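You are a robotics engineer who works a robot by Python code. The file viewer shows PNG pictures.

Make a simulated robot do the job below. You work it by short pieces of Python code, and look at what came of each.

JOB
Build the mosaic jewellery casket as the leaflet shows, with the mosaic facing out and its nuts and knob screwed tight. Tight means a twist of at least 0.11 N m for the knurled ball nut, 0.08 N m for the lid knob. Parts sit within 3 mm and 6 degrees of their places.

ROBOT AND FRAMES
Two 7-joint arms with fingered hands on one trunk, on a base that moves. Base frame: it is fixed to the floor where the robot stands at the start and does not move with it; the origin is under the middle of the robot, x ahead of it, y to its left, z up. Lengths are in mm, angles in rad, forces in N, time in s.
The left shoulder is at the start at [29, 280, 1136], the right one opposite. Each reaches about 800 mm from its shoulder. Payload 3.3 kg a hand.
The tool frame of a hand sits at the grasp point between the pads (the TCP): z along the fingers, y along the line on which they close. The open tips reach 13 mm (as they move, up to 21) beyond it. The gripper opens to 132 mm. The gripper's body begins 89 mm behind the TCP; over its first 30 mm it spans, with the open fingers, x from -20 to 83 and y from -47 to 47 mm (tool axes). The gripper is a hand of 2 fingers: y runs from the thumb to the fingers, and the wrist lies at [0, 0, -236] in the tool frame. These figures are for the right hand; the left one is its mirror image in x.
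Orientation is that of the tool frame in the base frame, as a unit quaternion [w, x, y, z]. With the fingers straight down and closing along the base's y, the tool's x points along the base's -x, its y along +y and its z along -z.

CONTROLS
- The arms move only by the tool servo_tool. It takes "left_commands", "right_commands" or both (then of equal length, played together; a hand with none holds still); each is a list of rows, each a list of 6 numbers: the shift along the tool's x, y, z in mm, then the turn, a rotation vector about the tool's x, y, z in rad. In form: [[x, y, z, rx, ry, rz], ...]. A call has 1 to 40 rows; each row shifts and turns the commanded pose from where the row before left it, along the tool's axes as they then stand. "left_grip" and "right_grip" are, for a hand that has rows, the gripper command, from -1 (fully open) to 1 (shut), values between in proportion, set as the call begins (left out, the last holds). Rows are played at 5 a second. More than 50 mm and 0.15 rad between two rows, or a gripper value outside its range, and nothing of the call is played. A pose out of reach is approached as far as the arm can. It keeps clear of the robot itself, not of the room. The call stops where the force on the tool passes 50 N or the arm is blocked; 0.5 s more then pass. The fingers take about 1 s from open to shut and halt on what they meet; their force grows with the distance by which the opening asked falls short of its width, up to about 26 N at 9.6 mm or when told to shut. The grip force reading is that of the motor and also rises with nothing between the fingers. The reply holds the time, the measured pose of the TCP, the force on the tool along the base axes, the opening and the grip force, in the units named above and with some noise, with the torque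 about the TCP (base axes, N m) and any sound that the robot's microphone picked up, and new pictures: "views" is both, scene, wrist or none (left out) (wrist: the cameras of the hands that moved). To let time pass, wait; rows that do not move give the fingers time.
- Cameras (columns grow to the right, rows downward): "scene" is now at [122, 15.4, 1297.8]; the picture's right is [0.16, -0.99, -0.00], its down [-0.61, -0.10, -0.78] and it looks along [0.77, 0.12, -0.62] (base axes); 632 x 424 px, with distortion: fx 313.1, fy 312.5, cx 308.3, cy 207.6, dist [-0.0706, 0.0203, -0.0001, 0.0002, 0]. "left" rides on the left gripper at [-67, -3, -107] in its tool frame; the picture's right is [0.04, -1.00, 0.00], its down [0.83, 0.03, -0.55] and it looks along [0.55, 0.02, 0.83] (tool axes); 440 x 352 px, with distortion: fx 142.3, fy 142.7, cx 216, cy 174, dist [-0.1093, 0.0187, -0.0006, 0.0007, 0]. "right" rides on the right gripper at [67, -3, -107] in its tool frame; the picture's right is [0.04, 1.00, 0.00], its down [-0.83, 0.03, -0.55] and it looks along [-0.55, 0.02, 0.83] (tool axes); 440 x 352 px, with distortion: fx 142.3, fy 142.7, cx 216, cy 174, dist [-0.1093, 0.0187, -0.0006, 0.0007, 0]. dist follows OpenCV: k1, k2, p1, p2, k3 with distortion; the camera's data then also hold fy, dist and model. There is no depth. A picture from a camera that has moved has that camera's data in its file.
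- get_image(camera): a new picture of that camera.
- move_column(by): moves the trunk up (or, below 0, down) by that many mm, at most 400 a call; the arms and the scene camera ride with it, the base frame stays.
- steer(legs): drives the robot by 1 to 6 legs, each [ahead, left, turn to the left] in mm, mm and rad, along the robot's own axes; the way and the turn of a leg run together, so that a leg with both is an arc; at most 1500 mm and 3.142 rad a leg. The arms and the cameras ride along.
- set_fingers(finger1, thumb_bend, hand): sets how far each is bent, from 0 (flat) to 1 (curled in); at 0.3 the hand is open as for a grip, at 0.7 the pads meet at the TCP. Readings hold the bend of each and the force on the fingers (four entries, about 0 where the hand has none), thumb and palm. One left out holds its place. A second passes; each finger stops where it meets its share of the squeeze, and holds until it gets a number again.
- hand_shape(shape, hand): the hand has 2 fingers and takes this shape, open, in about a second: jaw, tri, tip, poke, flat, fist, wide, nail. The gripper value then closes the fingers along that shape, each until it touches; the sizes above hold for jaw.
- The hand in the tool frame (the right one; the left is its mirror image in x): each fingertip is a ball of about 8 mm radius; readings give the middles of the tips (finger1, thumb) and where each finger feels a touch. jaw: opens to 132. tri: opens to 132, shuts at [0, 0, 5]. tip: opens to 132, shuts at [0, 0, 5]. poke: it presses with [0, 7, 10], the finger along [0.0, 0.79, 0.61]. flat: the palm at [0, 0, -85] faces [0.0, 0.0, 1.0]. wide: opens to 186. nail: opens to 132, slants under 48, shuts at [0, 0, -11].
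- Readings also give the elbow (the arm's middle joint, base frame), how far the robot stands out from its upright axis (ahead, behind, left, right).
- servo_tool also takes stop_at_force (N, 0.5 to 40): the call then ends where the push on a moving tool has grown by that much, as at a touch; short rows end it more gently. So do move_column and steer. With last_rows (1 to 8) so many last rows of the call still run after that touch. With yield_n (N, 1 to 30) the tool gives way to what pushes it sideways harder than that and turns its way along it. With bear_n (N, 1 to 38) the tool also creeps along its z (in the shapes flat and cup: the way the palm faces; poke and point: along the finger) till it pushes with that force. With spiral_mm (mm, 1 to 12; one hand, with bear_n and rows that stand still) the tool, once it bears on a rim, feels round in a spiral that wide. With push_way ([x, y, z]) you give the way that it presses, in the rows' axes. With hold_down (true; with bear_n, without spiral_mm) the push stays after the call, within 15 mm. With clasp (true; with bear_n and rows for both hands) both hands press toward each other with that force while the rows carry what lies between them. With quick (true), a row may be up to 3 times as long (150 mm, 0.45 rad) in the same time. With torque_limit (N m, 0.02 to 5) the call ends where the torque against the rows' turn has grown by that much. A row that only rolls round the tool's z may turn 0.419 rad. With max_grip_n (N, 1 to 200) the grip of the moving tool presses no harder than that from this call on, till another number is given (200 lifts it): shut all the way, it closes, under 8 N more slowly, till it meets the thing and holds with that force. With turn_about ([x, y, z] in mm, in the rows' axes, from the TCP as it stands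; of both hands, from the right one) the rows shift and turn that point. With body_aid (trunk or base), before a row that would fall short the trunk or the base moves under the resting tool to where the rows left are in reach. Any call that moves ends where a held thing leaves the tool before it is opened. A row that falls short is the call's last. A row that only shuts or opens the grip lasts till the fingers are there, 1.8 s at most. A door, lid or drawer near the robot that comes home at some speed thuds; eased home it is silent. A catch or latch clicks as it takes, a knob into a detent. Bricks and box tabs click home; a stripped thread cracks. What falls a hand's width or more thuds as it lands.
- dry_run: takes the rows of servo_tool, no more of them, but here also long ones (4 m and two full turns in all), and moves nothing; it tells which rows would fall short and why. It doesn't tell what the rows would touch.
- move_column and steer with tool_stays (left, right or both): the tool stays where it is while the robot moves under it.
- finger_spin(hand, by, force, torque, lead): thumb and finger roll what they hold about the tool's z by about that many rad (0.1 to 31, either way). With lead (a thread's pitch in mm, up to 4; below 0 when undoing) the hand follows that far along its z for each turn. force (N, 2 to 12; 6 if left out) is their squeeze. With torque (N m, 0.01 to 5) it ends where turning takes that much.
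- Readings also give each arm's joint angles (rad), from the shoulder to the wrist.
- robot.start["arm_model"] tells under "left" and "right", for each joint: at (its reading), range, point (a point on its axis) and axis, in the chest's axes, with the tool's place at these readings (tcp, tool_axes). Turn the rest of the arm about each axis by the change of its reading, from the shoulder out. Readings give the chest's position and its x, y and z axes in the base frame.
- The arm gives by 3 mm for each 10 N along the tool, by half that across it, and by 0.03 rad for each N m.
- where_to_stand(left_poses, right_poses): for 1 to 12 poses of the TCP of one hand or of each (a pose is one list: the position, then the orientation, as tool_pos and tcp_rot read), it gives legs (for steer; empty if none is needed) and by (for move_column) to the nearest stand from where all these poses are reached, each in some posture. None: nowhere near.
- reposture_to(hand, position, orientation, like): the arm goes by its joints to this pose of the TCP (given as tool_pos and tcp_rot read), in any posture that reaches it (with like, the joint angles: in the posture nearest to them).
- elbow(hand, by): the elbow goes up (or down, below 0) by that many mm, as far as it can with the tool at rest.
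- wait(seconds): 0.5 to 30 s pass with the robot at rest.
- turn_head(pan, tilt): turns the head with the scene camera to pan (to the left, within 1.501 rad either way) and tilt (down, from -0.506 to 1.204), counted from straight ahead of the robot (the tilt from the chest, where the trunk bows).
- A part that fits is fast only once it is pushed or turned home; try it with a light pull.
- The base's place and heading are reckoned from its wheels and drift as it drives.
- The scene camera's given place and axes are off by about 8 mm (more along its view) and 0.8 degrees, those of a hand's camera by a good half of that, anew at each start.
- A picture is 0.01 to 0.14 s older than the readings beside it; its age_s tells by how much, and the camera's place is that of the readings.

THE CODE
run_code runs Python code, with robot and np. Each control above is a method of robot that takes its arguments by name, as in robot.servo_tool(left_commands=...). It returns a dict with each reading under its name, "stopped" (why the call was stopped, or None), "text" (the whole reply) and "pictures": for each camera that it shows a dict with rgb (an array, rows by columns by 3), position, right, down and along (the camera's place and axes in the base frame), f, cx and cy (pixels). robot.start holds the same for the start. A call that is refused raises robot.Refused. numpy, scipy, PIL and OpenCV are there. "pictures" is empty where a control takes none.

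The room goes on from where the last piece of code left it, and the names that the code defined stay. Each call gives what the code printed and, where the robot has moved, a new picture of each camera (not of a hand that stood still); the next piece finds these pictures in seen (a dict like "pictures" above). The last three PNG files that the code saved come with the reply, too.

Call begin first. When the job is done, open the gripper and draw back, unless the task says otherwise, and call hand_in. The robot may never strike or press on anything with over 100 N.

Request:
begin()

```text
The code runs in /workdir/runs/start0.
t: 0.0
left_tool_pos: [408.6, 184.2, 1075.2]
left_tcp_rot: [0.0, 0.0, 1.0, 0.001]
left_force: [-0.2, 0.0, 0.0]
left_moment: [0.03, -0.02, 0.0]
left_finger_gap: 131.8
left_grasp_force: 0.0
left_shape: jaw
left_bend: [0.3, 0.3]
left_finger forces: [0.0, 0.0, 0.0, 0.0, 0.1, 0.1]
left_fingertips: [[0.5, 73.8, 4.7], [-0.7, -75.1, 6.0]]
left_joint angles: [2.491, 0.18, -2.086, 1.403, -1.463, 0.887, -2.101]
left_elbow: [225.3, 308.5, 1351.9]
right_tool_pos: [381.9, -144.3, 1167.2]
right_tcp_rot: [0.0, 0.0, 1.0, -0.001]
right_force: [0.1, 0.1, 1.2]
right_moment: [-0.01, -0.01, 0.01]
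right_finger_gap: 131.6
right_grasp_force: 0.0
right_shape: jaw
right_bend: [0.3, 0.3]
right_finger forces: [0.1, 0.0, 0.1, 0.0, 0.0, 0.0]
right_fingertips: [[-0.1, 73.9, 4.8], [-0.2, -73.9, 5.2]]
right_joint angles: [2.773, -0.194, -2.548, 1.138, -1.374, 1.491, 0.813]
right_elbow: [162.3, -209.0, 1384.6]
trunk travel left (down, up): [-418.0, 343.0]
robot x, y, heading: [-2.2, 2.4, -0.003]
stands out: [499.0, 280.0, 381.0, 341.0]
chest position: [13.3, 0.2, 1134.7]
chest axes: [[0.9988, 0.0, -0.0483], [0.0, 1.0, -0.0005], [0.0483, 0.0005, 0.9988]]
head pan, tilt: [0.157, 0.667]
at 0 s; pictures: scene, right, left
```

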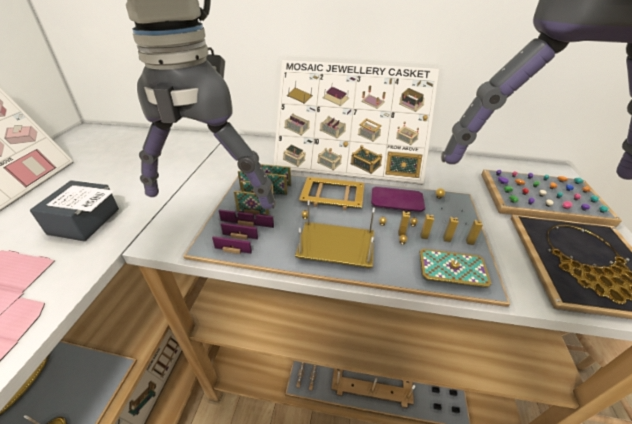

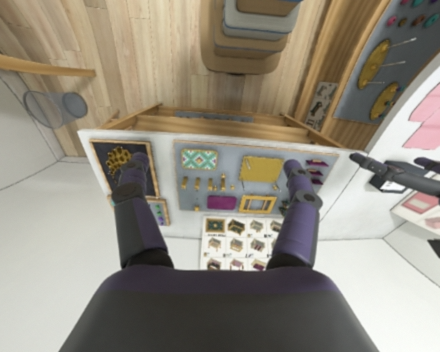

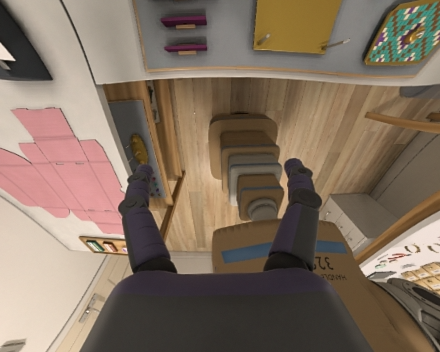

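```python
import numpy as np, cv2, json
from PIL import Image
print(robot.start.keys())
for k,v in robot.start.items():
    if k not in('pictures','text'): print(k, v)
for k,p in robot.start['pictures'].items():
    print(k,{a:b for a,b in p.items() if a!='rgb'})
def crop(p,x0,y0,x1,y1,s,name):
    im=p['rgb'] if isinstance(p,dict) else p
    c=cv2.resize(np.ascontiguousarray(im[y0:y1,x0:x1]),None,fx=s,fy=s,interpolation=cv2.INTER_CUBIC)
    Image.fromarray(c).save(name)
p=robot.start['pictures']['scene']
crop(p,265,50,445,190,6,'a.png')
crop(p,175,150,520,310,4,'b.png')
```

```text
dict_keys(['stopped', 'text', 't', 'left_tool_pos', 'left_tcp_rot', 'left_force', 'left_moment', 'left_finger_gap', 'left_grasp_force', 'left_shape', 'left_bend', 'left_finger forces', 'left_fingertips', 'left_joint angles', 'left_elbow', 'right_tool_pos', 'right_tcp_rot', 'right_force', 'right_moment', 'right_finger_gap', 'right_grasp_force', 'right_shape', 'right_bend', 'right_finger forces', 'right_fingertips', 'right_joint angles', 'right_elbow', 'trunk travel left (down, up)', 'robot x, y, heading', 'stands out', 'chest position', 'chest axes', 'head pan, tilt', 'pictures', 'arm_model'])
stopped None
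t 0.0
left_tool_pos [408.6, 184.2, 1075.2]
left_tcp_rot [0.0, 0.0, 1.0, 0.001]
left_force [-0.2, 0.0, 0.0]
left_moment [0.03, -0.02, 0.0]
left_finger_gap 131.8
left_grasp_force 0.0
left_shape jaw
left_bend [0.3, 0.3]
left_finger forces [0.0, 0.0, 0.0, 0.0, 0.1, 0.1]
left_fingertips [[0.5, 73.8, 4.7], [-0.7, -75.1, 6.0]]
left_joint angles [2.491, 0.18, -2.086, 1.403, -1.463, 0.887, -2.101]
left_elbow [225.3, 308.5, 1351.9]
right_tool_pos [381.9, -144.3, 1167.2]
right_tcp_rot [0.0, 0.0, 1.0, -0.001]
right_force [0.1, 0.1, 1.2]
right_moment [-0.01, -0.01, 0.01]
right_finger_gap 131.6
right_grasp_force 0.0
right_shape jaw
right_bend [0.3, 0.3]
right_finger forces [0.1, 0.0, 0.1, 0.0, 0.0, 0.0]
right_fingertips [[-0.1, 73.9, 4.8], [-0.2, -73.9, 5.2]]
right_joint angles [2.773, -0.194, -2.548, 1.138, -1.374, 1.491, 0.813]
right_elbow [162.3, -209.0, 1384.6]
trunk travel left (down, up) [-418.0, 343.0]
robot x, y, heading [-2.2, 2.4, -0.003]
stands out [499.0, 280.0, 381.0, 341.0]
chest position [13.3, 0.2, 1134.7]
chest axes [[0.9988, 0.0, -0.0483], [0.0, 1.0, -0.0005], [0.0483, 0.0005, 0.9988]]
head pan, tilt [0.157, 0.667]
arm_model {'left': {'at': [2.49006, 0.17994, -2.08514, 1.40342, -1.46171, 0.8875, -2.10103], 'range': [[-1.15192, 2.96706], [-0.40143, 2.56563], [-2.56563, 2.56563], [0.03491, 2.51327], [-1.46608, 1.46608], [-2.00713, 2.00713], [-3.00197, 3.00197]], 'point': [[15.8, 213.6, 0.9], [15.8, 279.7, 0.9], [67.7, 295.3, 69.5], [202.5, 307.5, 224.5], [331.3, 155.2, 239.3], [380.9, 183.0, 197.1], [383.7, 183.0, 142.2]], 'axis': [[0.0, -1.0, -0.0005], [-0.7974, -0.0003, 0.6035], [-0.5938, -0.1786, -0.7846], [0.641, 0.4844, -0.5954], [-0.5044, -0.3188, -0.8024], [-0.5053, 0.8626, -0.0251], [-0.0509, -0.0008, 0.9987]], 'slides': [False, False, False, False, False, False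, False], 'tcp': [392.9, 183.2, -38.9], 'tool_axes': [[-0.9987, -0.0001, -0.0509], [-0.0002, 1.0, 0.0008], [0.0509, 0.0008, -0.9987]]}, 'right': {'at': [2.77403, -0.19426, -2.54818, 1.13778, -1.37445, 1.48964, 0.8135], 'range': [[-1.15192, 2.96706], [-0.40143, 2.56563], [-2.56563, 2.56563], [0.03491, 2.51327], [-1.46608, 1.46608], [-2.00713, 2.00713], [-3.00197, 3.00197]], 'point': [[15.8, -214.7, 0.7], [15.8, -280.7, 0.7], [46.3, -263.9, 80.8], [138.4, -209.1, 256.5], [300.0, -96.0, 289.8], [351.5, -144.4, 286.7], [354.2, -144.5, 231.8]], 'axis': [[0.0, -1.0, -0.0005], [0.9345, 0.0002, -0.356], [0.3493, 0.1927, 0.917], [-0.5796, 0.8134, 0.0499], [0.0082, -0.0554, 0.9984], [0.6861, 0.7267, 0.0347], [0.0508, -0.0003, -0.9987]], 'slides': [False, False, False, False, False, False, False], 'tcp': [363.5, -144.5, 50.7], 'tool_axes': [[-0.9987, 0.0, -0.0508], [0.0, 1.0, -0.0003], [0.0508, -0.0003, -0.9987]]}}
scene {'position': array([ 122. ,   15.4, 1297.8]), 'right': array([ 1.561e-01, -9.877e-01, -1.000e-04]), 'down': array([-0.6132, -0.0968, -0.784 ]), 'along': array([ 0.7744,  0.1224, -0.6208]), 'f': 313.1, 'cx': 308.3, 'cy': 207.6, 'fy': 312.5, 'dist': array([-0.0706,  0.0203, -0.0001,  0.0002,  0.    ]), 'model': 'radial', 'age_s': 0.029}
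right {'position': array([ 316.2, -146.6, 1274.8]), 'right': array([-0.0408,  0.9992,  0.    ]), 'down': array([0.8327, 0.034 , 0.5527]), 'along': array([ 0.5523,  0.0225, -0.8333]), 'f': 142.3, 'cx': 216.0, 'cy': 174.0, 'fy': 142.7, 'dist': array([-0.1093,  0.0187, -0.0006,  0.0007,  0.    ]), 'model': 'radial', 'age_s': 0.051}
left {'position': array([ 474.4,  181.2, 1184.2]), 'right': array([-4.100e-02, -9.992e-01, -3.000e-04]), 'down': array([-0.832 ,  0.034 ,  0.5537]), 'along': array([-0.5532,  0.023 , -0.8327]), 'f': 142.3, 'cx': 216.0, 'cy': 174.0, 'fy': 142.7, 'dist': array([-0.1093,  0.0187, -0.0006,  0.0007,  0.    ]), 'model': 'radial', 'age_s': 0.038}
at 0 s; pictures: a.png, b.png
```

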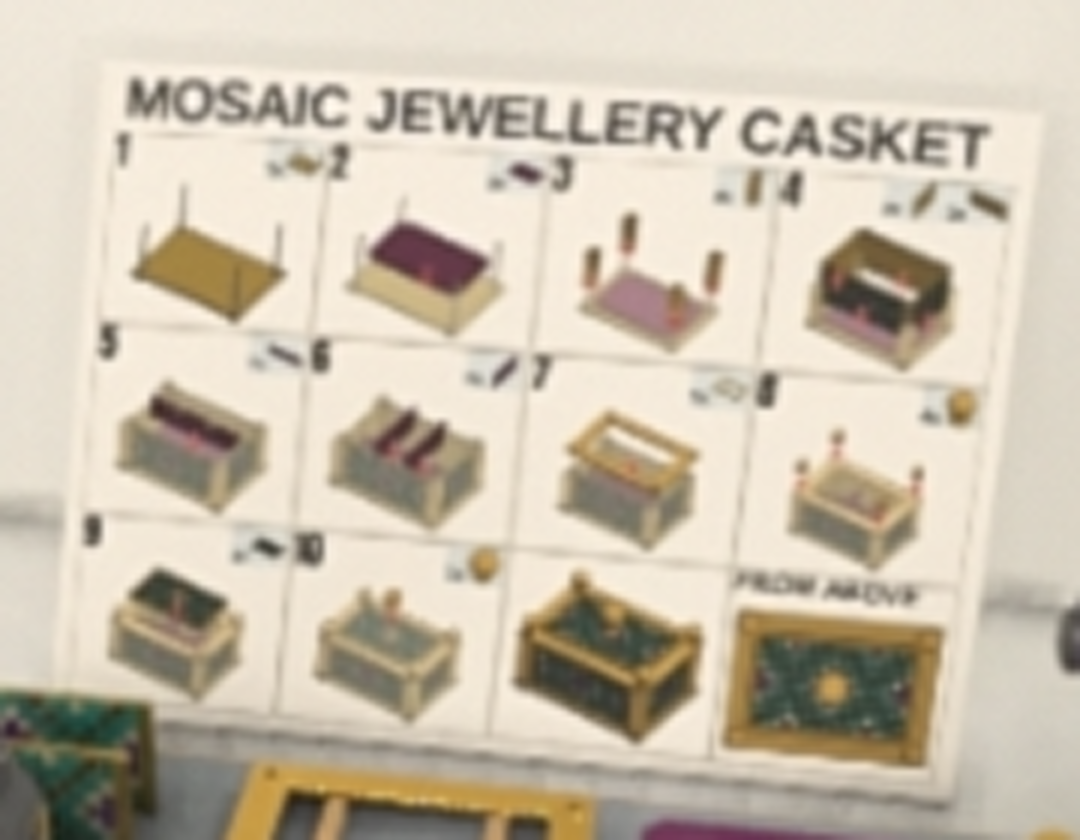

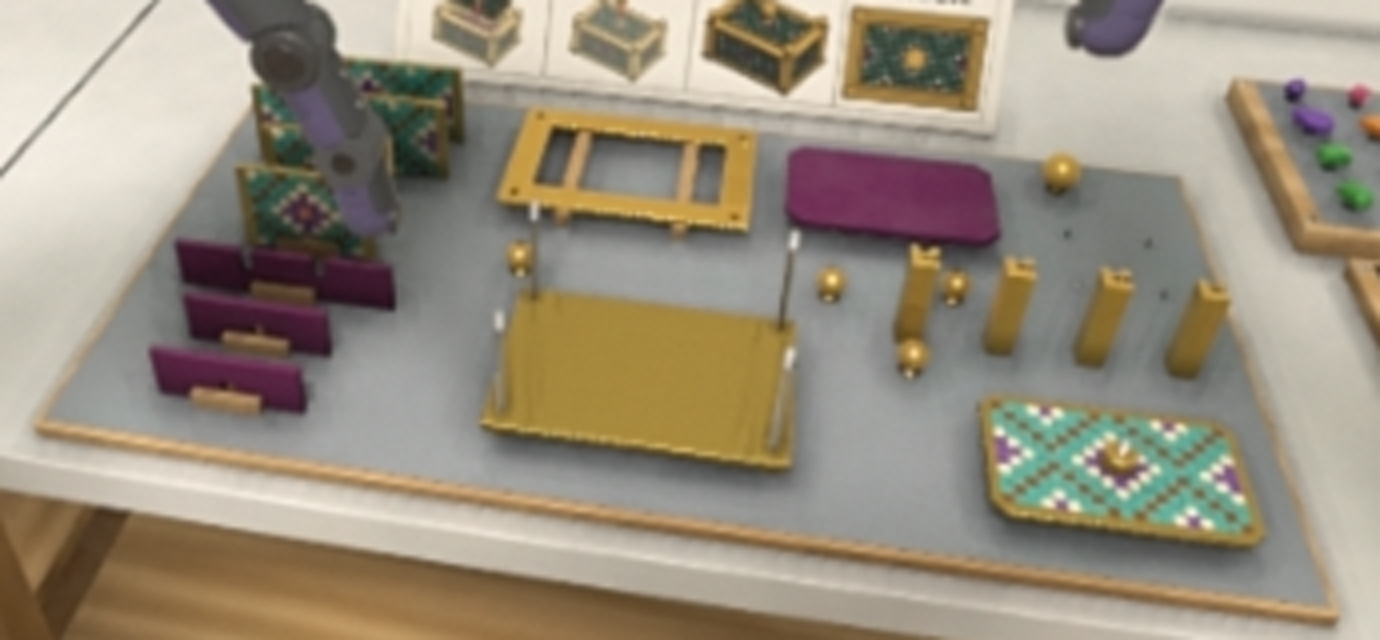

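```python
from scipy.spatial.transform import Rotation as Rot
from scipy.optimize import least_squares
np.set_printoptions(precision=2,suppress=True,linewidth=160)
def Kof(p): return np.array([[p['f'],0,p['cx']],[0,p['fy'],p['cy']],[0,0,1.]])
def Rc(p): return np.array([p['right'],p['down'],p['along']],float)
def proj(p,X):
    X=np.atleast_2d(np.array(X,float)); c=(X-np.array(p['position']))@Rc(p).T
    x=c[:,0]/c[:,2]; y=c[:,1]/c[:,2]; k1,k2,p1,p2,k3=p['dist']; r2=x*x+y*y
    d=1+k1*r2+k2*r2*r2+k3*r2**3
    xd=x*d+2*p1*x*y+p2*(r2+2*x*x); yd=y*d+p1*(r2+2*y*y)+2*p2*x*y
    return np.stack([p['f']*xd+p['cx'],p['fy']*yd+p['cy']],1)
def ray(p,uv):
    uv=np.atleast_2d(np.array(uv,float))
    n=cv2.undistortPointsIter(uv.reshape(-1,1,2),Kof(p),np.array(p['dist'],float),None,None,(cv2.TERM_CRITERIA_COUNT|cv2.TERM_CRITERIA_EPS,100,1e-9)).reshape(-1,2)
    d=np.c_[n,np.ones(len(n))]@Rc(p)
    return d/np.linalg.norm(d,axis=1,keepdims=True)
def onz(p,uv,z):
    d=ray(p,uv); o=np.array(p['position']); t=(z-o[2])/d[:,2]
    return o+d*t[:,None]
def tri(obs):
    A=np.zeros((3,3));b=np.zeros(3)
    for p,uv in obs:
        d=ray(p,uv)[0]; M=np.eye(3)-np.outer(d,d); A+=M; b+=M@np.array(p['position'])
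    X=np.linalg.solve(A,b)
    return X,[proj(p,X)[0]-np.array(uv) for p,uv in obs]
P0=robot.start['pictures']
print(tri([(P0['scene'],(372.5,267)),(P0['left'],(325,55))]))
print(tri([(P0['scene'],(295.5,256)),(P0['left'],(254,50))]))
print(tri([(P0['scene'],(184,257.5)),(P0['left'],(146,71)),]))
print(tri([(P0['scene'],(509,305)),(P0['right'],(174,140)),]))
crop(P0['left'],100,0,440,110,4,'a.png')
crop(P0['right'],140,120,360,280,6,'b.png')
```

```text
(array([526.85, -42.16, 843.52]), [array([-0.64,  0.53]), array([ 0.91, -0.51])])
(array([531.24, 105.79, 845.83]), [array([-0.22,  0.11]), array([ 0.24, -0.16])])
(array([509.18, 333.03, 825.21]), [array([0.46, 0.05]), array([-0.36,  0.17])])
(array([ 476.33, -275.12,  844.63]), [array([-1.17, -0.78]), array([-0.53, -0.4 ])])
at 0 s; pictures: a.png, b.png
```

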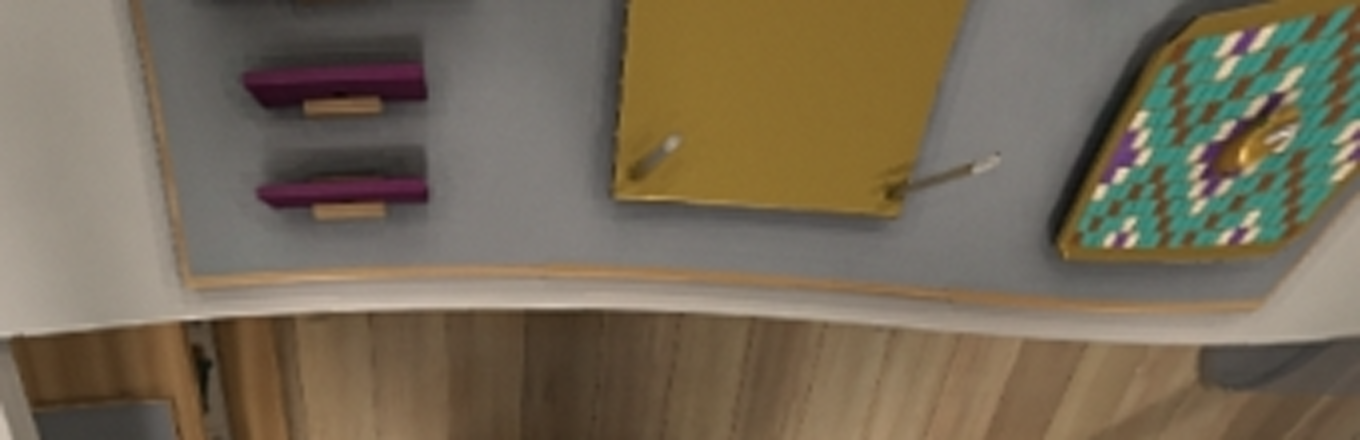

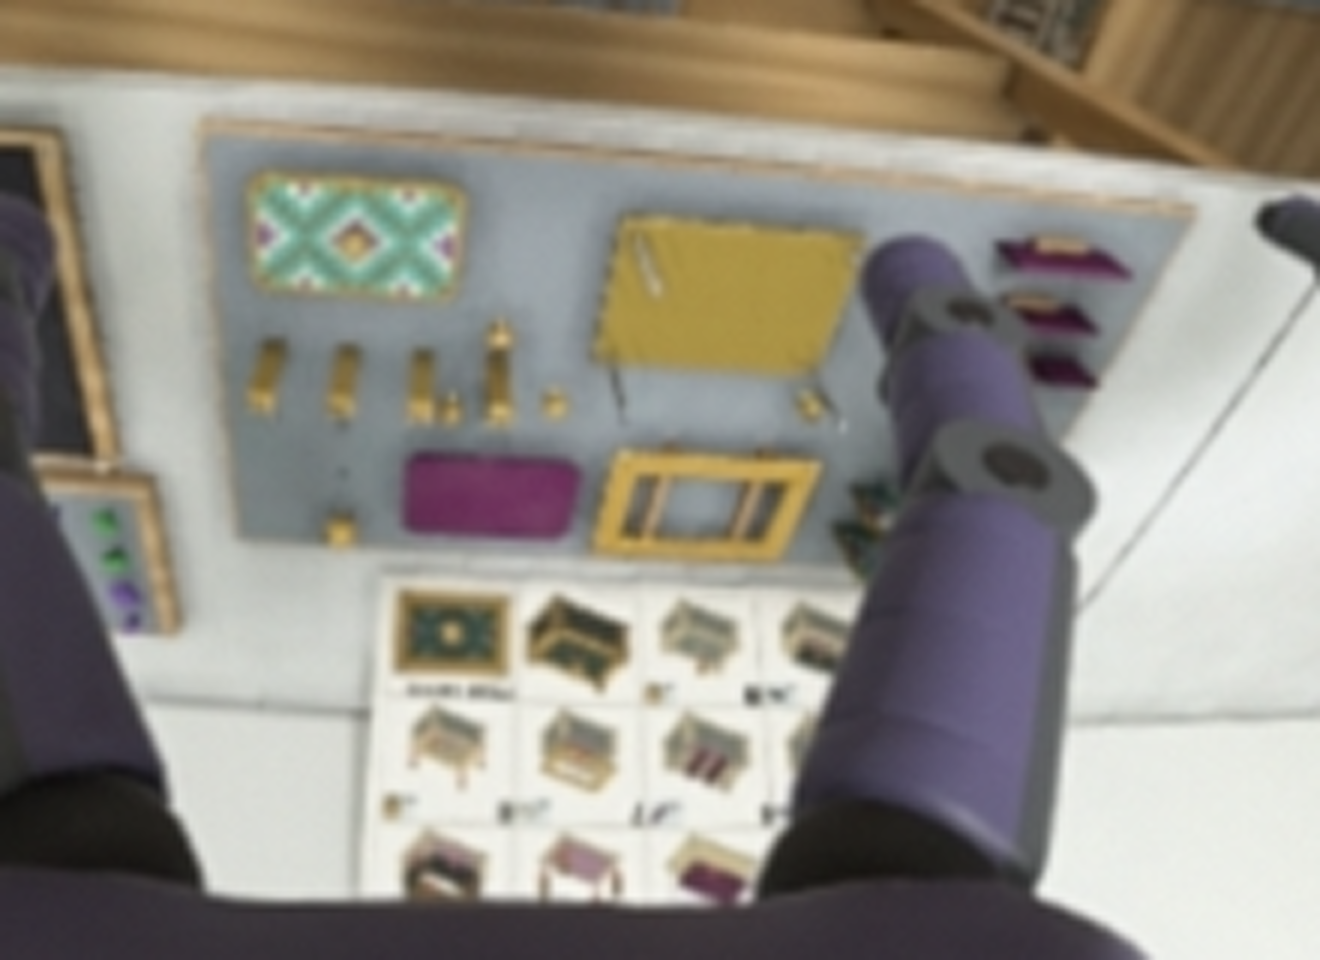

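```python
print(tri([(P0['left'],(243,114)),(P0['right'],(240,76))]))
S=P0['scene']
for n,uv,z in [('leafBL',(273,165),835),('leafBR',(424,183),835),('knob',(440,192),848),('pad',(398,198),840),('frame',(332,193),850),('lid',(455,266),845),('post1',(403,234),835),('post4',(472,243),835),('div1',(232,250),835),('panel',(265,190),835),('tbl',(124,258),830),('tbl2',(600,338),830)]:
    print(n,onz(S,uv,z))
q=[0,0,1,0]
def Q(yaw): 
    r=Rot.from_euler('z',yaw)*Rot.from_quat([0,1,0,0]); x=r.as_quat(); return [x[3],x[0],x[1],x[2]]
for poses in ([[580,30,860]+Q(0)],[[580,30,860]+Q(0),[760,-60,850]+Q(0),[540,-200,850]+Q(0),[760,-200,850]+Q(0)],[[580,30,860]+Q(np.pi/2),[760,-60,850]+Q(np.pi/2),[540,-200,850]+Q(np.pi/2)]):
    r=robot.where_to_stand(right_poses=poses); print(r['text'])
r=robot.where_to_stand(left_poses=[[580,30,860]+Q(0),[760,250,880]+Q(np.pi/2)],right_poses=[[580,30,860]+Q(0),[760,-60,850]+Q(0)]); print(r['text'])
```

```text
(array([271.41,   7.77, 161.36]), [array([-0.6 ,  1.32]), array([-0.73,  1.39])])
leafBL [[879.28 238.15 835.  ]]
leafBR [[ 852.31 -182.16  835.  ]]
knob [[ 796.68 -211.52  848.  ]]
pad [[ 765.26 -106.74  840.  ]]
frame [[746.67  55.36 850.  ]]
lid [[ 552.62 -200.29  845.  ]]
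post1 [[ 640.17 -110.2   835.  ]]
post4 [[ 633.82 -254.66  835.  ]]
div1 [[536.93 238.77 835.  ]]
panel [[754.01 227.86 835.  ]]
tbl [[482.76 453.42 830.  ]]
tbl2 [[ 440.08 -416.72  830.  ]]
legs: [[150.0, 150.0, 0.0]]
by: 0.0
legs: [[150.0, 75.0, 0.0], [0.0, 0.0, 0.524]]
by: 0.0
legs: [[150.0, 75.0, 0.0], [0.0, 0.0, 0.524]]
by: 0.0
legs: None
by: None
at 0 s; pictures: scene
```

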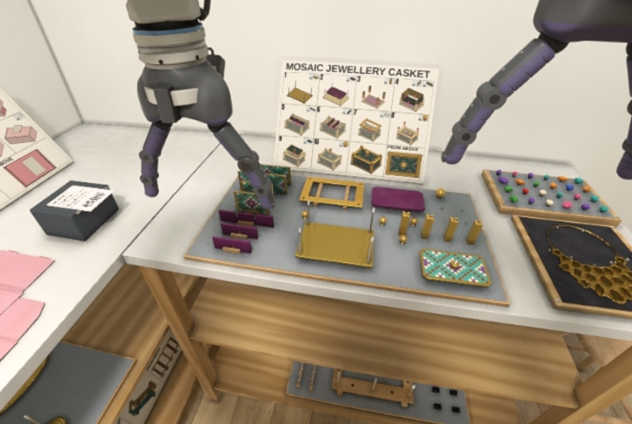

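```python
AM=robot.start['arm_model']
def fk(side,q,full=False):
    m=AM[side]; R=np.eye(3); t=np.zeros(3); pts=[]
    for i in range(7):
        a=np.array(m['axis'][i]); a=a/np.linalg.norm(a); p=np.array(m['point'][i])
        pts.append(R@p+t)
        Ri=Rot.from_rotvec(a*(q[i]-m['at'][i])).as_matrix()
        t=R@(p-Ri@p)+t; R=R@Ri
    T=R@np.array(m['tcp'])+t; A=R@np.array(m['tool_axes']).T
    return (T,A,pts) if full else (T,A)
for s in('left','right'):
    T,A,pts=fk(s,np.zeros(7),True); print(s,T,A,np.array(pts),sep='\n')
    m=AM[s]
    # axes at zero
    R=np.eye(3)
    for i in range(7):
        a=np.array(m['axis'][i]); print(R@a); R=R@Rot.from_rotvec(a*(0-m['at'][i])).as_matrix()
```

```text
left
[  18.69  280.17 -795.4 ]
[[ 0.  1.  0.]
 [ 1. -0.  0.]
 [ 0.  0. -1.]]
[[  15.8   213.6     0.9 ]
 [  15.78  279.7     0.96]
 [  16.11  279.73  -86.46]
 [  45.13  279.8  -290.19]
 [  17.55  279.93 -488.29]
 [  17.78  279.99 -559.09]
 [  18.    280.05 -614.06]]
[ 0. -1. -0.]
[ 1. -0.  0.]
[-0. -0.  1.]
[-0. -1. -0.]
[ 1. -0.  0.]
[ 0. -1. -0.]
[-0. -0.  1.]
right
[  18.8  -280.2  -795.62]
[[ 0.  1.  0.]
 [ 1. -0.  0.]
 [ 0.  0. -1.]]
[[  15.8  -214.7     0.7 ]
 [  15.81 -280.7     0.64]
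 [  16.13 -280.68  -86.7 ]
 [  45.21 -280.5  -290.45]
 [  17.63 -280.36 -488.57]
 [  17.88 -280.38 -559.31]
 [  18.09 -280.22 -614.28]]
[ 0. -1. -0.]
[-1.  0. -0.]
[ 0.  0. -1.]
[-0. -1. -0.]
[-1.  0. -0.]
[-0. -1. -0.]
[ 0.  0. -1.]
at 0 s; pictures: none, as the robot has not moved
```

```python
ST={'r':robot.start}
LOG=[]
def upd(r):
    ST['r']=r
    return r
def q2R(q): return Rot.from_quat([q[1],q[2],q[3],q[0]]).as_matrix()
def R2q(R):
    x=Rot.from_matrix(R).as_quat(); return [float(x[3]),float(x[0]),float(x[1]),float(x[2])]
def pose(side,r=None):
    r=r or ST['r']; return np.array(r[side+'_tool_pos'],float), q2R(r[side+'_tcp_rot'])
RD=np.diag([-1.,1,-1])
def Rz(a): return Rot.from_euler('z',a).as_matrix()
def Rx(a): return Rot.from_euler('x',a).as_matrix()
def Ry(a): return Rot.from_euler('y',a).as_matrix()
def down(yawdeg): return Rz(np.radians(yawdeg))@RD
def mkrows(p0,R0,p1,R1,step=40,astep=0.12,n=None):
    rv=Rot.from_matrix(R0.T@R1).as_rotvec()
    if n is None: n=int(max(1,np.ceil(np.linalg.norm(p1-p0)/step),np.ceil(np.linalg.norm(rv)/astep)))
    rows=[];R=R0.copy();dR=Rot.from_rotvec(rv/n).as_matrix()
    for i in range(n):
        rows.append([float(v) for v in np.r_[R.T@((p1-p0)/n),rv/n]]); R=R@dR
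    return rows
def show(side,r=None):
    r=r or ST['r']; p,R=pose(side,r)
    e=Rot.from_matrix(R@RD.T).as_euler('ZYX',degrees=True)
    print(f"t={r['t']} {side} p={p} ypr={e} F={r[side+'_force']} M={r[side+'_moment']} gap={r[side+'_finger_gap']} gf={r[side+'_grasp_force']} stop={r['stopped']}")
def sv(side,rows,grip=None,**kw):
    a={side+'_commands':rows}
    if grip is not None: a[side+'_grip']=float(grip)
    return upd(robot.servo_tool(**a,**kw))
def goto(side,p=None,R=None,step=40,astep=0.12,grip=None,quiet=False,n=None,**kw):
    p0,R0=pose(side)
    p=p0 if p is None else np.array(p,float); R=R0 if R is None else R
    rows=mkrows(p0,R0,p,R,step,astep,n)
    for i in range(0,len(rows),40):
        r=sv(side,rows[i:i+40],grip,**kw)
        if r['stopped']: break
    if not quiet or r['stopped']: show(side)
    return r
def dry(side,p,R):
    p0,R0=pose(side); rows=mkrows(p0,R0,np.array(p,float),R)
    return robot.dry_run(**{side+'_commands':rows})['text']
def pic(cam):
    r=robot.get_image(camera=cam); p=r['pictures'][cam]; p['read']={k:v for k,v in r.items() if k!='pictures'}; LOG.append((cam,p)); return p
r=upd(robot.turn_head(pan=0,tilt=1.2)); print(r['text'])
Sd=r['pictures']['scene']
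```

```text
t: 1.4
left_tool_pos: [408.2, 184.4, 1075.1]
left_tcp_rot: [0.0, 0.0, 1.0, 0.001]
left_force: [0.2, 0.0, 0.4]
left_moment: [0.02, -0.03, 0.0]
left_finger_gap: 131.8
left_grasp_force: 0.1
left_shape: jaw
left_bend: [0.3, 0.3]
left_finger forces: [0.1, 0.0, 0.0, 0.0, 0.1, 0.0]
left_fingertips: [[0.5, 73.8, 4.7], [-0.7, -75.1, 6.0]]
left_joint angles: [2.491, 0.182, -2.084, 1.405, -1.463, 0.888, -2.101]
left_elbow: [227.1, 309.6, 1345.2]
right_tool_pos: [381.6, -144.0, 1167.5]
right_tcp_rot: [0.0, 0.0, 1.0, -0.001]
right_force: [-0.3, -0.4, 0.3]
right_moment: [-0.01, 0.02, -0.03]
right_finger_gap: 131.6
right_grasp_force: 0.0
right_shape: jaw
right_bend: [0.3, 0.3]
right_finger forces: [0.0, 0.0, 0.1, 0.0, 0.0, 0.1]
right_fingertips: [[-0.1, 73.9, 4.8], [-0.2, -73.9, 5.2]]
right_joint angles: [2.775, -0.197, -2.553, 1.136, -1.37, 1.496, 0.813]
right_elbow: [162.3, -209.0, 1384.6]
trunk travel left (down, up): [-418.0, 343.0]
robot x, y, heading: [-2.2, 2.4, -0.003]
stands out: [499.0, 280.0, 381.0, 341.0]
chest position: [13.3, 0.2, 1134.7]
chest axes: [[0.9988, 0.0, -0.0482], [0.0, 1.0, -0.0005], [0.0482, 0.0005, 0.9988]]
head pan, tilt: [0.0, 1.201]
at 1 s; pictures: scene
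```

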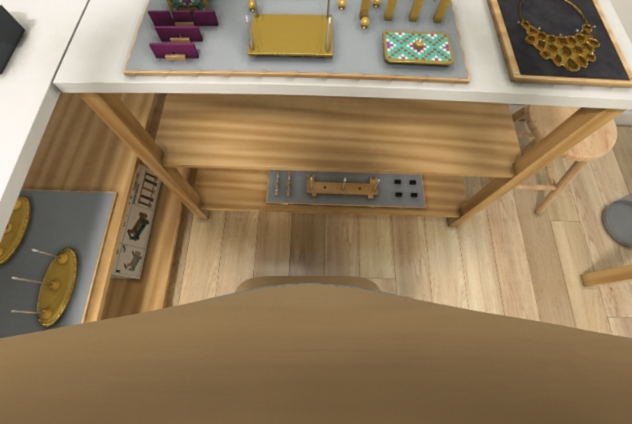

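```python
print(Sd['position'])
print('leg feet',onz(Sd,[(206,219),(451,227)],0))
print('table edge',onz(Sd,[(55,84),(300,88),(600,96)],830), onz(Sd,[(55,84),(0,200)],830))
print('shelf front', tri([(Sd,(266,204)),(S,(288,391))]))
print('base front',onz(Sd,[(308,277)],160))
print('left bench',onz(Sd,[(175,300),(186,215)],100))
print(tri([(Sd,(125,73)),(S,(184,257.5))]),tri([(Sd,(469,80)),(S,(509,305))]))
```

```text
[  88.2    0.6 1255.7]
leg feet [[ 517.22  436.25    0.  ]
 [ 480.3  -607.44    0.  ]]
table edge [[ 492.24  460.17  830.  ]
 [ 472.8    14.47  830.  ]
 [ 466.19 -524.17  830.  ]] [[492.24 460.17 830.  ]
 [264.11 478.83 830.  ]]
shelf front (array([559.79, 165.89,  77.24]), [array([ 1.34, -1.01]), array([-1.66,  0.99])])
base front [[249.92   1.01 160.  ]]
left bench [[173.3  481.18 100.  ]
 [499.7  483.92 100.  ]]
(array([471.09, 301.2 , 872.2 ]), [array([-0.73,  0.21]), array([ 0.68, -0.09])]) (array([ 445.63, -251.94,  882.2 ]), [array([ 0.29, -0.05]), array([-0.31, -0.  ])])
at 1 s; pictures: none, as the robot has not moved
```

```python
r=upd(robot.steer(legs=[[185,0,0]])); print(r['text'])
r=upd(robot.turn_head(pan=0,tilt=0.6))
S1=r['pictures']['scene']
```

```text
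t: 3.7
left_tool_pos: [591.0, 185.2, 1075.4]
left_tcp_rot: [-0.001, 0.001, 1.0, 0.001]
left_force: [0.3, 0.5, 0.5]
left_moment: [-0.01, 0.0, -0.04]
left_finger_gap: 131.8
left_grasp_force: 0.1
left_shape: jaw
left_bend: [0.3, 0.3]
left_finger forces: [0.0, 0.0, 0.0, 0.1, 0.1, 0.0]
left_fingertips: [[0.5, 73.8, 4.7], [-0.7, -75.1, 6.0]]
left_joint angles: [2.489, 0.18, -2.086, 1.403, -1.463, 0.888, -2.101]
left_elbow: [408.8, 309.0, 1353.3]
right_tool_pos: [566.2, -142.0, 1167.3]
right_tcp_rot: [-0.001, 0.001, 1.0, -0.001]
right_force: [0.0, 0.0, -0.2]
right_moment: [0.03, -0.02, 0.04]
right_finger_gap: 131.6
right_grasp_force: 0.0
right_shape: jaw
right_bend: [0.3, 0.3]
right_finger forces: [0.1, 0.0, 0.0, 0.1, 0.0, 0.1]
right_fingertips: [[-0.1, 73.9, 4.8], [-0.2, -73.9, 5.2]]
right_joint angles: [2.773, -0.195, -2.552, 1.136, -1.37, 1.492, 0.813]
right_elbow: [345.6, -201.4, 1386.5]
trunk travel left (down, up): [-418.0, 343.0]
robot x, y, heading: [182.8, -2.4, -0.0]
stands out: [500.0, 294.0, 381.0, 341.0]
chest position: [196.8, 2.3, 1136.0]
chest axes: [[0.9988, -0.0018, -0.0486], [0.0018, 1.0, -0.0004], [0.0486, 0.0003, 0.9988]]
head pan, tilt: [0.0, 1.201]
at 5 s; pictures: scene, right, left
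```

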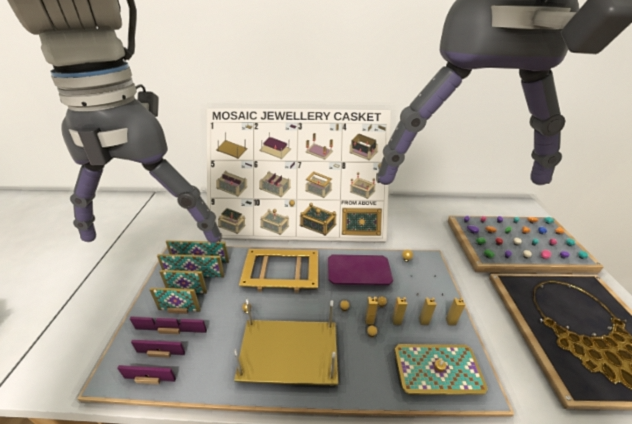

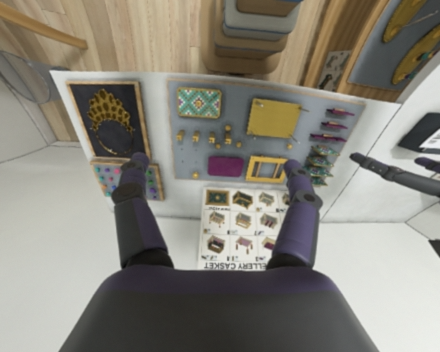

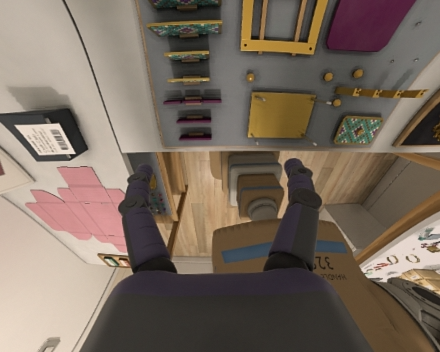

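```python
for a,b in [((282,59),(208,107)),((439,68),(391,109)),((424,183),(387,241))]:
    print(tri([(S,a),(S1,b)]))
ims=[pic('scene') for i in range(6)]
avg=np.mean([p['rgb'].astype(float) for p in ims],0).astype(np.uint8)
crop(avg,200,100,400,245,6,'a.png')
crop(avg,100,230,350,400,6,'b.png')
crop(avg,310,235,510,410,6,'c.png')
```

```text
(array([1038.6 ,  235.2 , 1088.02]), [array([ 0.01, -0.01]), array([0.02, 0.03])])
(array([1022.58, -189.89, 1087.53]), [array([-0.02,  0.01]), array([ 0.01, -0.02])])
(array([ 858.23, -182.79,  831.04]), [array([-0.39,  0.03]), array([ 0.41, -0.07])])
at 5 s; pictures: a.png, b.png, c.png
```

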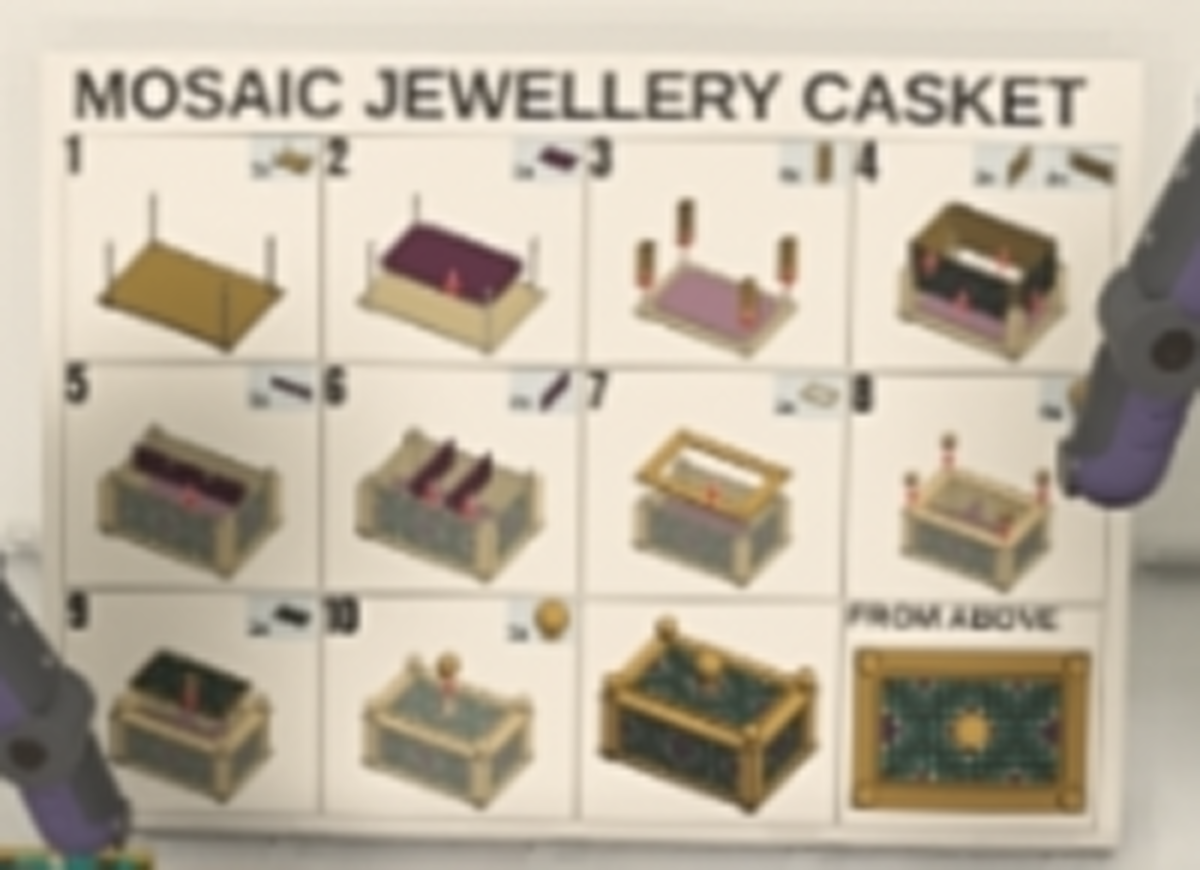

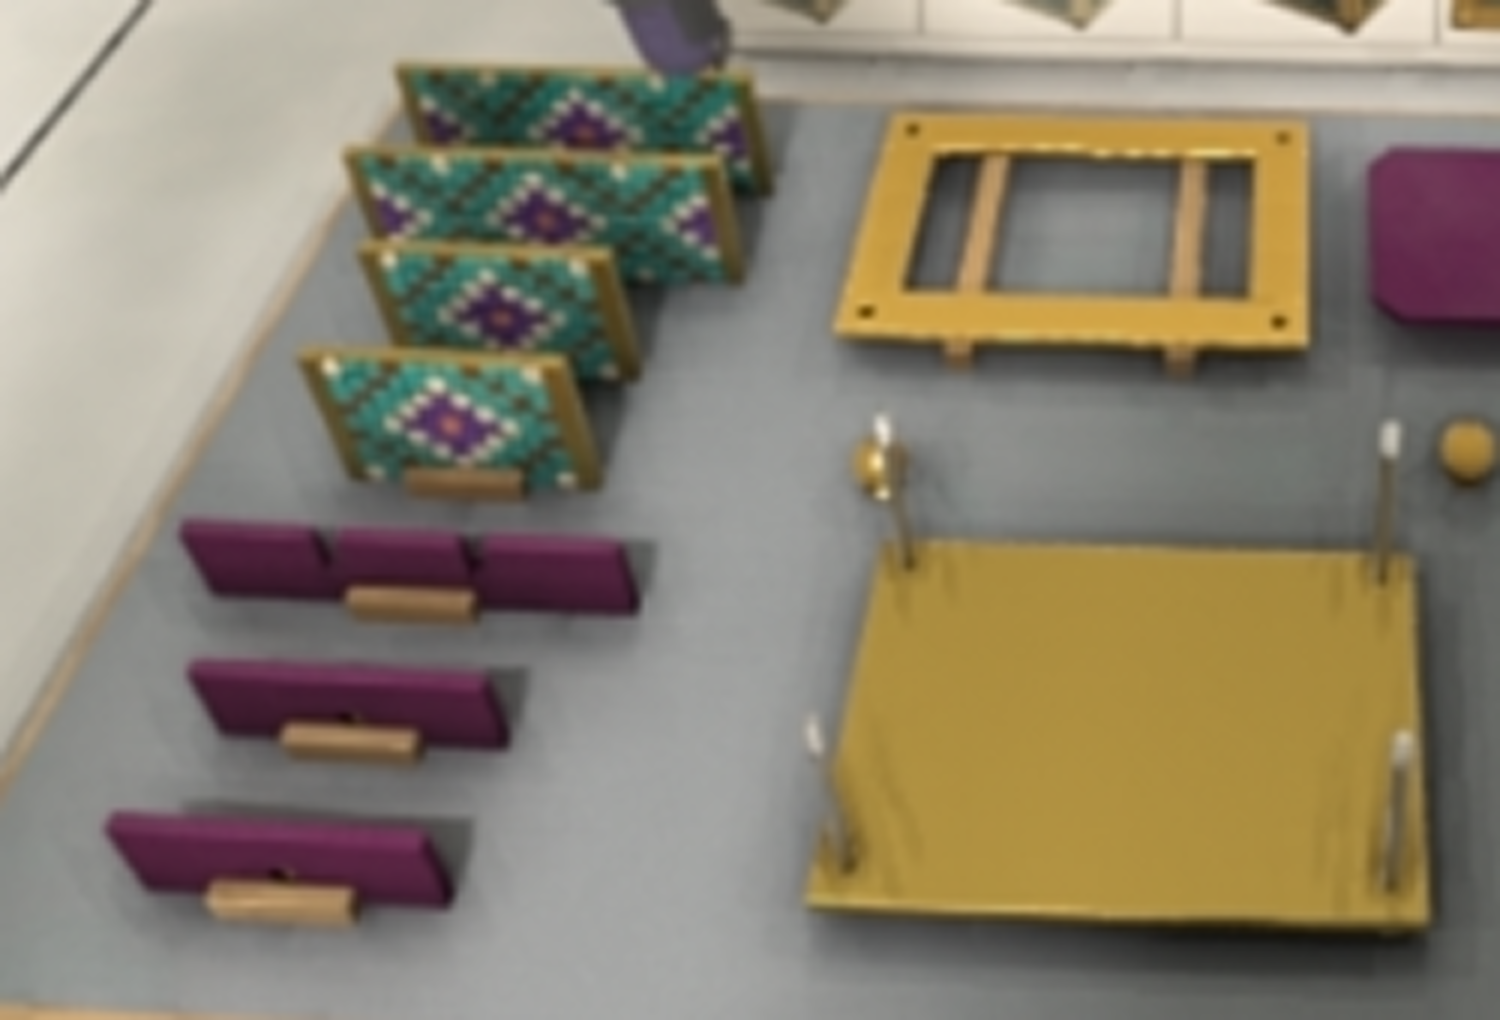

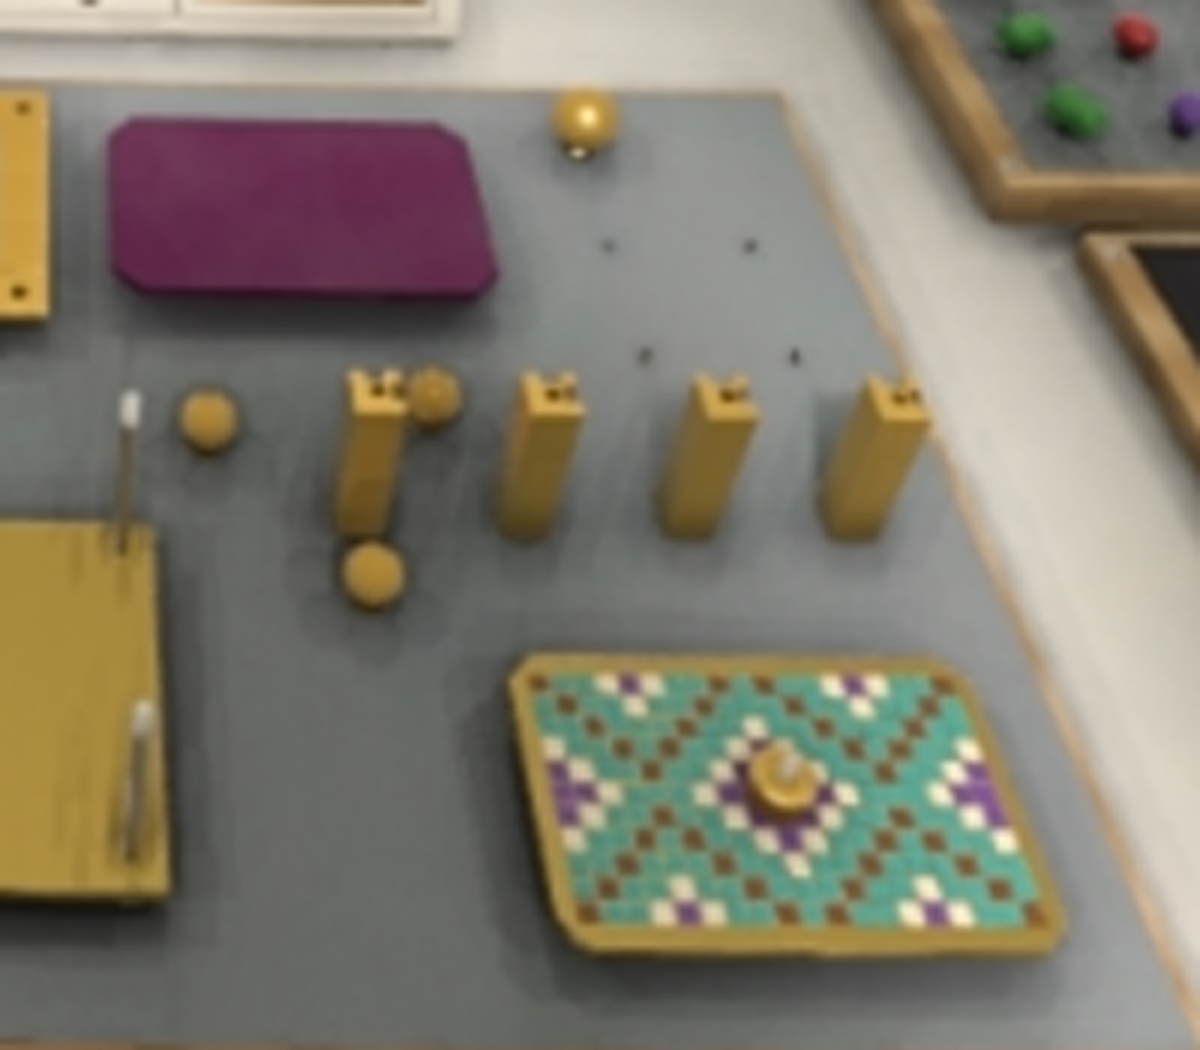

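```python
import time, os
print(os.cpu_count())
def chest(r=None):
    r=r or ST['r']; return np.array(r['chest position'],float), np.array(r['chest axes'],float).T
_AX={s:[np.array(a)/np.linalg.norm(a) for a in AM[s]['axis']] for s in AM}
def rodr(a,th):
    K=np.array([[0,-a[2],a[1]],[a[2],0,-a[0]],[-a[1],a[0],0]]); return np.eye(3)+np.sin(th)*K+(1-np.cos(th))*K@K
def fkj(side,q):
    m=AM[side]; R=np.eye(3); t=np.zeros(3); pts=[];axs=[]
    for i in range(7):
        a=_AX[side][i]; p=np.array(m['point'][i]); pts.append(R@p+t); axs.append(R@a)
        Ri=rodr(a,q[i]-m['at'][i]); t=R@(p-Ri@p)+t; R=R@Ri
    T=R@np.array(m['tcp'])+t; A=R@np.array(m['tool_axes']).T
    J=np.array([np.r_[np.cross(a,T-p),a*200] for a,p in zip(axs,pts)]).T
    return T,A,J,pts
def ik(side,p,R,q0=None,ch=None,margin=0.05,it=80):
    cp,cR=ch or chest(); pl=cR.T@(np.array(p,float)-cp); Rl=cR.T@R
    rg=np.array(AM[side]['range']); lo=rg[:,0]+margin; hi=rg[:,1]-margin
    q=np.clip(np.array(ST['r'][side+'_joint angles'] if q0 is None else q0,float),lo,hi)
    for k in range(it):
        T,A,J,pts=fkj(side,q); e=np.r_[pl-T,200*Rot.from_matrix(Rl@A.T).as_rotvec()]
        if np.linalg.norm(e)<0.3: break
        act=np.ones(7,bool)
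        for _ in range(3):
            Ja=J*act; dq=Ja.T@np.linalg.solve(Ja@Ja.T+100*np.eye(6),e)
            bad=((q<=lo+1e-6)&(dq<0))|((q>=hi-1e-6)&(dq>0))
            if not bad.any(): break
            act&=~bad
        dq*=min(1,0.3/max(1e-9,abs(dq).max())); q=np.clip(q+dq,lo,hi)
    return q,np.linalg.norm(e),cp+cR@pts[3]
def ikall(side,p,R,ch=None,n=12,seed=0):
    rs=np.random.RandomState(seed); rg=np.array(AM[side]['range']); out=[]
    for i in range(n):
        q,e,el=ik(side,p,R,rs.uniform(rg[:,0],rg[:,1]),ch); out.append((e,q,el))
    out.sort(key=lambda a:a[0]); return out
cp,cR=chest()
T={'right':[('cask',(583,32,930),0),('caskFL',(630,100,930),0),('pad',(765,-107,850),90),('knob',(797,-211,850),0),('post',(637,-110,880),0),('lid',(552,-200,850),0),('frame',(747,55,850),90)],
   'left':[('cask',(583,32,900),90),('caskR',(583,-35,900),0),('frame',(747,55,850),90),('panel',(780,228,890),90),('div',(537,238,855),90)]}
for dx,dz in [(35,0),(35,-80),(35,80)]:
    print(dx,dz)
    for s in T:
        for n,p,y in T[s]:
            o=ikall(s,p,down(y),(cp+[dx,0,dz],cR),n=6)
            q,e,el=ik(s,p,down(y),None,(cp+[dx,0,dz],cR))
            print(' ',s,n,round(o[0][0],1),'| near',round(e,1),q,el)
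```

```text
2
35 0
  right cask 76.4 | near 0.1 [ 2.11 -0.34 -1.89  1.21 -1.28  0.61  1.56] [ 484.83 -156.74 1255.34]
  right caskFL 106.9 | near 58.8 [ 2.01 -0.35 -1.84  1.02 -1.32  0.57  1.43] [ 482.95 -155.27 1257.55]
  right pad 0.6 | near 24.0 [ 1.75 -0.31 -2.52  0.44 -1.08  0.97 -0.59] [ 524.29 -198.49 1183.33]
  right knob 25.4 | near 30.5 [ 1.85 -0.02 -2.52  0.72 -0.87  0.84  0.99] [ 534.82 -229.06 1150.41]
  right post 0.2 | near 0.0 [ 1.99  0.08 -1.99  1.48 -1.22  0.41  1.39] [ 523.18 -277.89 1232.75]
  right lid 28.0 | near 0.0 [ 1.97  0.46 -1.98  2.09 -1.2   0.16  1.59] [ 505.42 -385.88 1221.81]
  right frame 59.2 | near 59.2 [ 1.91 -0.35 -2.52  0.84 -0.49  0.77  0.08] [ 509.96 -163.41 1192.  ]
  left cask 0.0 | near 0.0 [ 1.95 -0.09 -1.75  1.48 -1.39  0.35  0.01] [ 521.    227.28 1226.34]
  left caskR 0.5 | near 0.5 [ 1.95 -0.35 -1.78  1.13 -1.41  0.42 -1.65] [ 498.61  154.99 1218.4 ]
  left frame 15.6 | near 15.6 [ 1.83 -0.35 -2.52  0.62 -0.91  0.89 -0.34] [ 514.12  165.39 1171.02]
  left panel 0.2 | near 17.8 [ 1.89 -0.04 -2.52  0.64 -1.08  0.93 -0.77] [ 534.21  227.94 1163.26]
  left div 0.0 | near 0.1 [ 1.95  0.62 -1.91  2.2  -1.29  0.14 -0.01] [ 489.98  428.1  1211.14]
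35 -80
  right cask 51.5 | near 2.3 [ 2.44 -0.35 -2.09  1.25 -0.97  0.98  1.7 ] [ 436.68 -155.74 1242.27]
  right caskFL 87.8 | near 54.3 [ 2.34 -0.35 -2.06  1.1  -0.98  0.94  1.66] [ 443.7  -157.32 1235.88]
  right pad 0.1 | near 32.4 [ 2.05 -0.21 -2.52  0.81 -0.85  1.01 -0.32] [ 512.55 -175.15 1121.99]
  right knob 37.0 | near 41.0 [ 1.91 -0.12 -2.52  0.49 -1.18  1.05  0.73] [ 523.17 -257.18 1150.32]
  right post 69.9 | near 0.1 [ 2.16  0.07 -1.95  1.42 -1.32  0.59  1.32] [ 501.75 -273.45 1200.17]
  right lid 18.3 | near 0.1 [ 2.18  0.49 -1.89  2.1  -1.28  0.4   1.59] [ 480.   -391.26 1192.94]
  right frame 57.6 | near 57.6 [ 2.09 -0.35 -2.52  0.86 -0.46  0.93  0.14] [ 496.14 -163.38 1157.39]
  left cask 0.2 | near 0.0 [ 2.18 -0.1  -1.76  1.42 -1.42  0.59 -0.05] [ 493.32  223.39 1204.88]
  left caskR 2.9 | near 2.9 [ 2.3  -0.35 -1.98  1.21 -1.15  0.82 -1.52] [ 459.01  156.66 1216.07]
  left frame 17.5 | near 17.5 [ 2.01 -0.35 -2.52  0.66 -0.96  1.03 -0.36] [ 503.6   165.41 1138.43]
  left panel 0.2 | near 29.8 [ 2.07 -0.03 -2.52  0.71 -1.16  1.03 -0.8 ] [ 525.56  229.83 1132.82]
  left div 0.0 | near 0.0 [ 2.16  0.63 -1.82  2.21 -1.38  0.4  -0.01] [ 466.29  431.51 1181.01]
35 80
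  right cask 96.1 | near 0.0 [ 1.92 -0.35 -1.96  1.23 -1.19  0.43  1.6 ] [ 502.63 -154.53 1285.52]
  right caskFL 130.0 | near 63.1 [ 1.88 -0.35 -1.99  1.12 -1.08  0.45  1.55] [ 509.62 -152.79 1242.7 ]
  right pad 8.0 | near 28.7 [ 1.64 -0.26 -2.52  0.55 -0.86  0.79 -0.43] [ 512.6  -165.64 1170.15]
  right knob 30.1 | near 28.5 [ 1.58 -0.11 -2.52  0.38 -0.92  0.83  0.85] [ 538.68 -258.9  1212.29]
  right post 0.0 | near 0.0 [ 1.81  0.06 -2.06  1.43 -1.12  0.26  1.37] [ 536.06 -272.04 1260.19]
  right lid 54.2 | near 0.0 [ 1.77  0.42 -2.07  1.99 -1.12 -0.04  1.52] [ 521.11 -376.42 1245.29]
  right frame 65.6 | near 65.4 [ 1.75 -0.35 -2.52  0.86 -0.5   0.55  0.04] [ 515.6  -163.42 1209.09]
  left cask 0.0 | near 0.2 [ 1.77 -0.11 -1.85  1.46 -1.29  0.19  0.  ] [ 532.01  222.76 1253.86]
  left caskR 1.3 | near 1.3 [ 1.69 -0.35 -1.75  1.07 -1.42  0.16 -1.71] [ 511.11  154.82 1230.83]
  left frame 20.2 | near 20.2 [ 1.63 -0.35 -2.52  0.54 -0.86  0.75 -0.36] [ 515.62  165.39 1197.37]
  left panel 0.0 | near 16.0 [ 1.64 -0.11 -2.52  0.34 -1.1   0.9  -0.88] [ 539.18  258.57 1230.38]
  left div 0.2 | near 0.1 [ 1.75  0.58 -2.02  2.1  -1.19 -0.09 -0.09] [ 504.96  419.67 1238.09]
at 5 s; pictures: none, as the robot has not moved
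```

```python
r=upd(robot.steer(legs=[[30,125,0]])); print(r['stopped'],r['robot x, y, heading'],r['stands out'],r['chest position'])
Rl=Ry(np.radians(-25))@RD
print(Rl[:,2])
for p in ([830,-80,1040],[830,-20,1060]):
    print(dry('right',p,Rl))
```

```text
None [210.8, 129.8, -0.004] [499.0, 311.0, 382.0, 340.0] [226.3, 130.8, 1135.4]
[ 0.42  0.   -0.91]
every row is in reach
right fingertips at the last pose, as now bent (base frame): [[830.0, -8.0, 1036.0], [830.0, -156.0, 1036.0]]
every row is in reach
right fingertips at the last pose, as now bent (base frame): [[830.0, 52.0, 1057.0], [830.0, -96.0, 1056.0]]
at 7 s; pictures: scene, right, left
```

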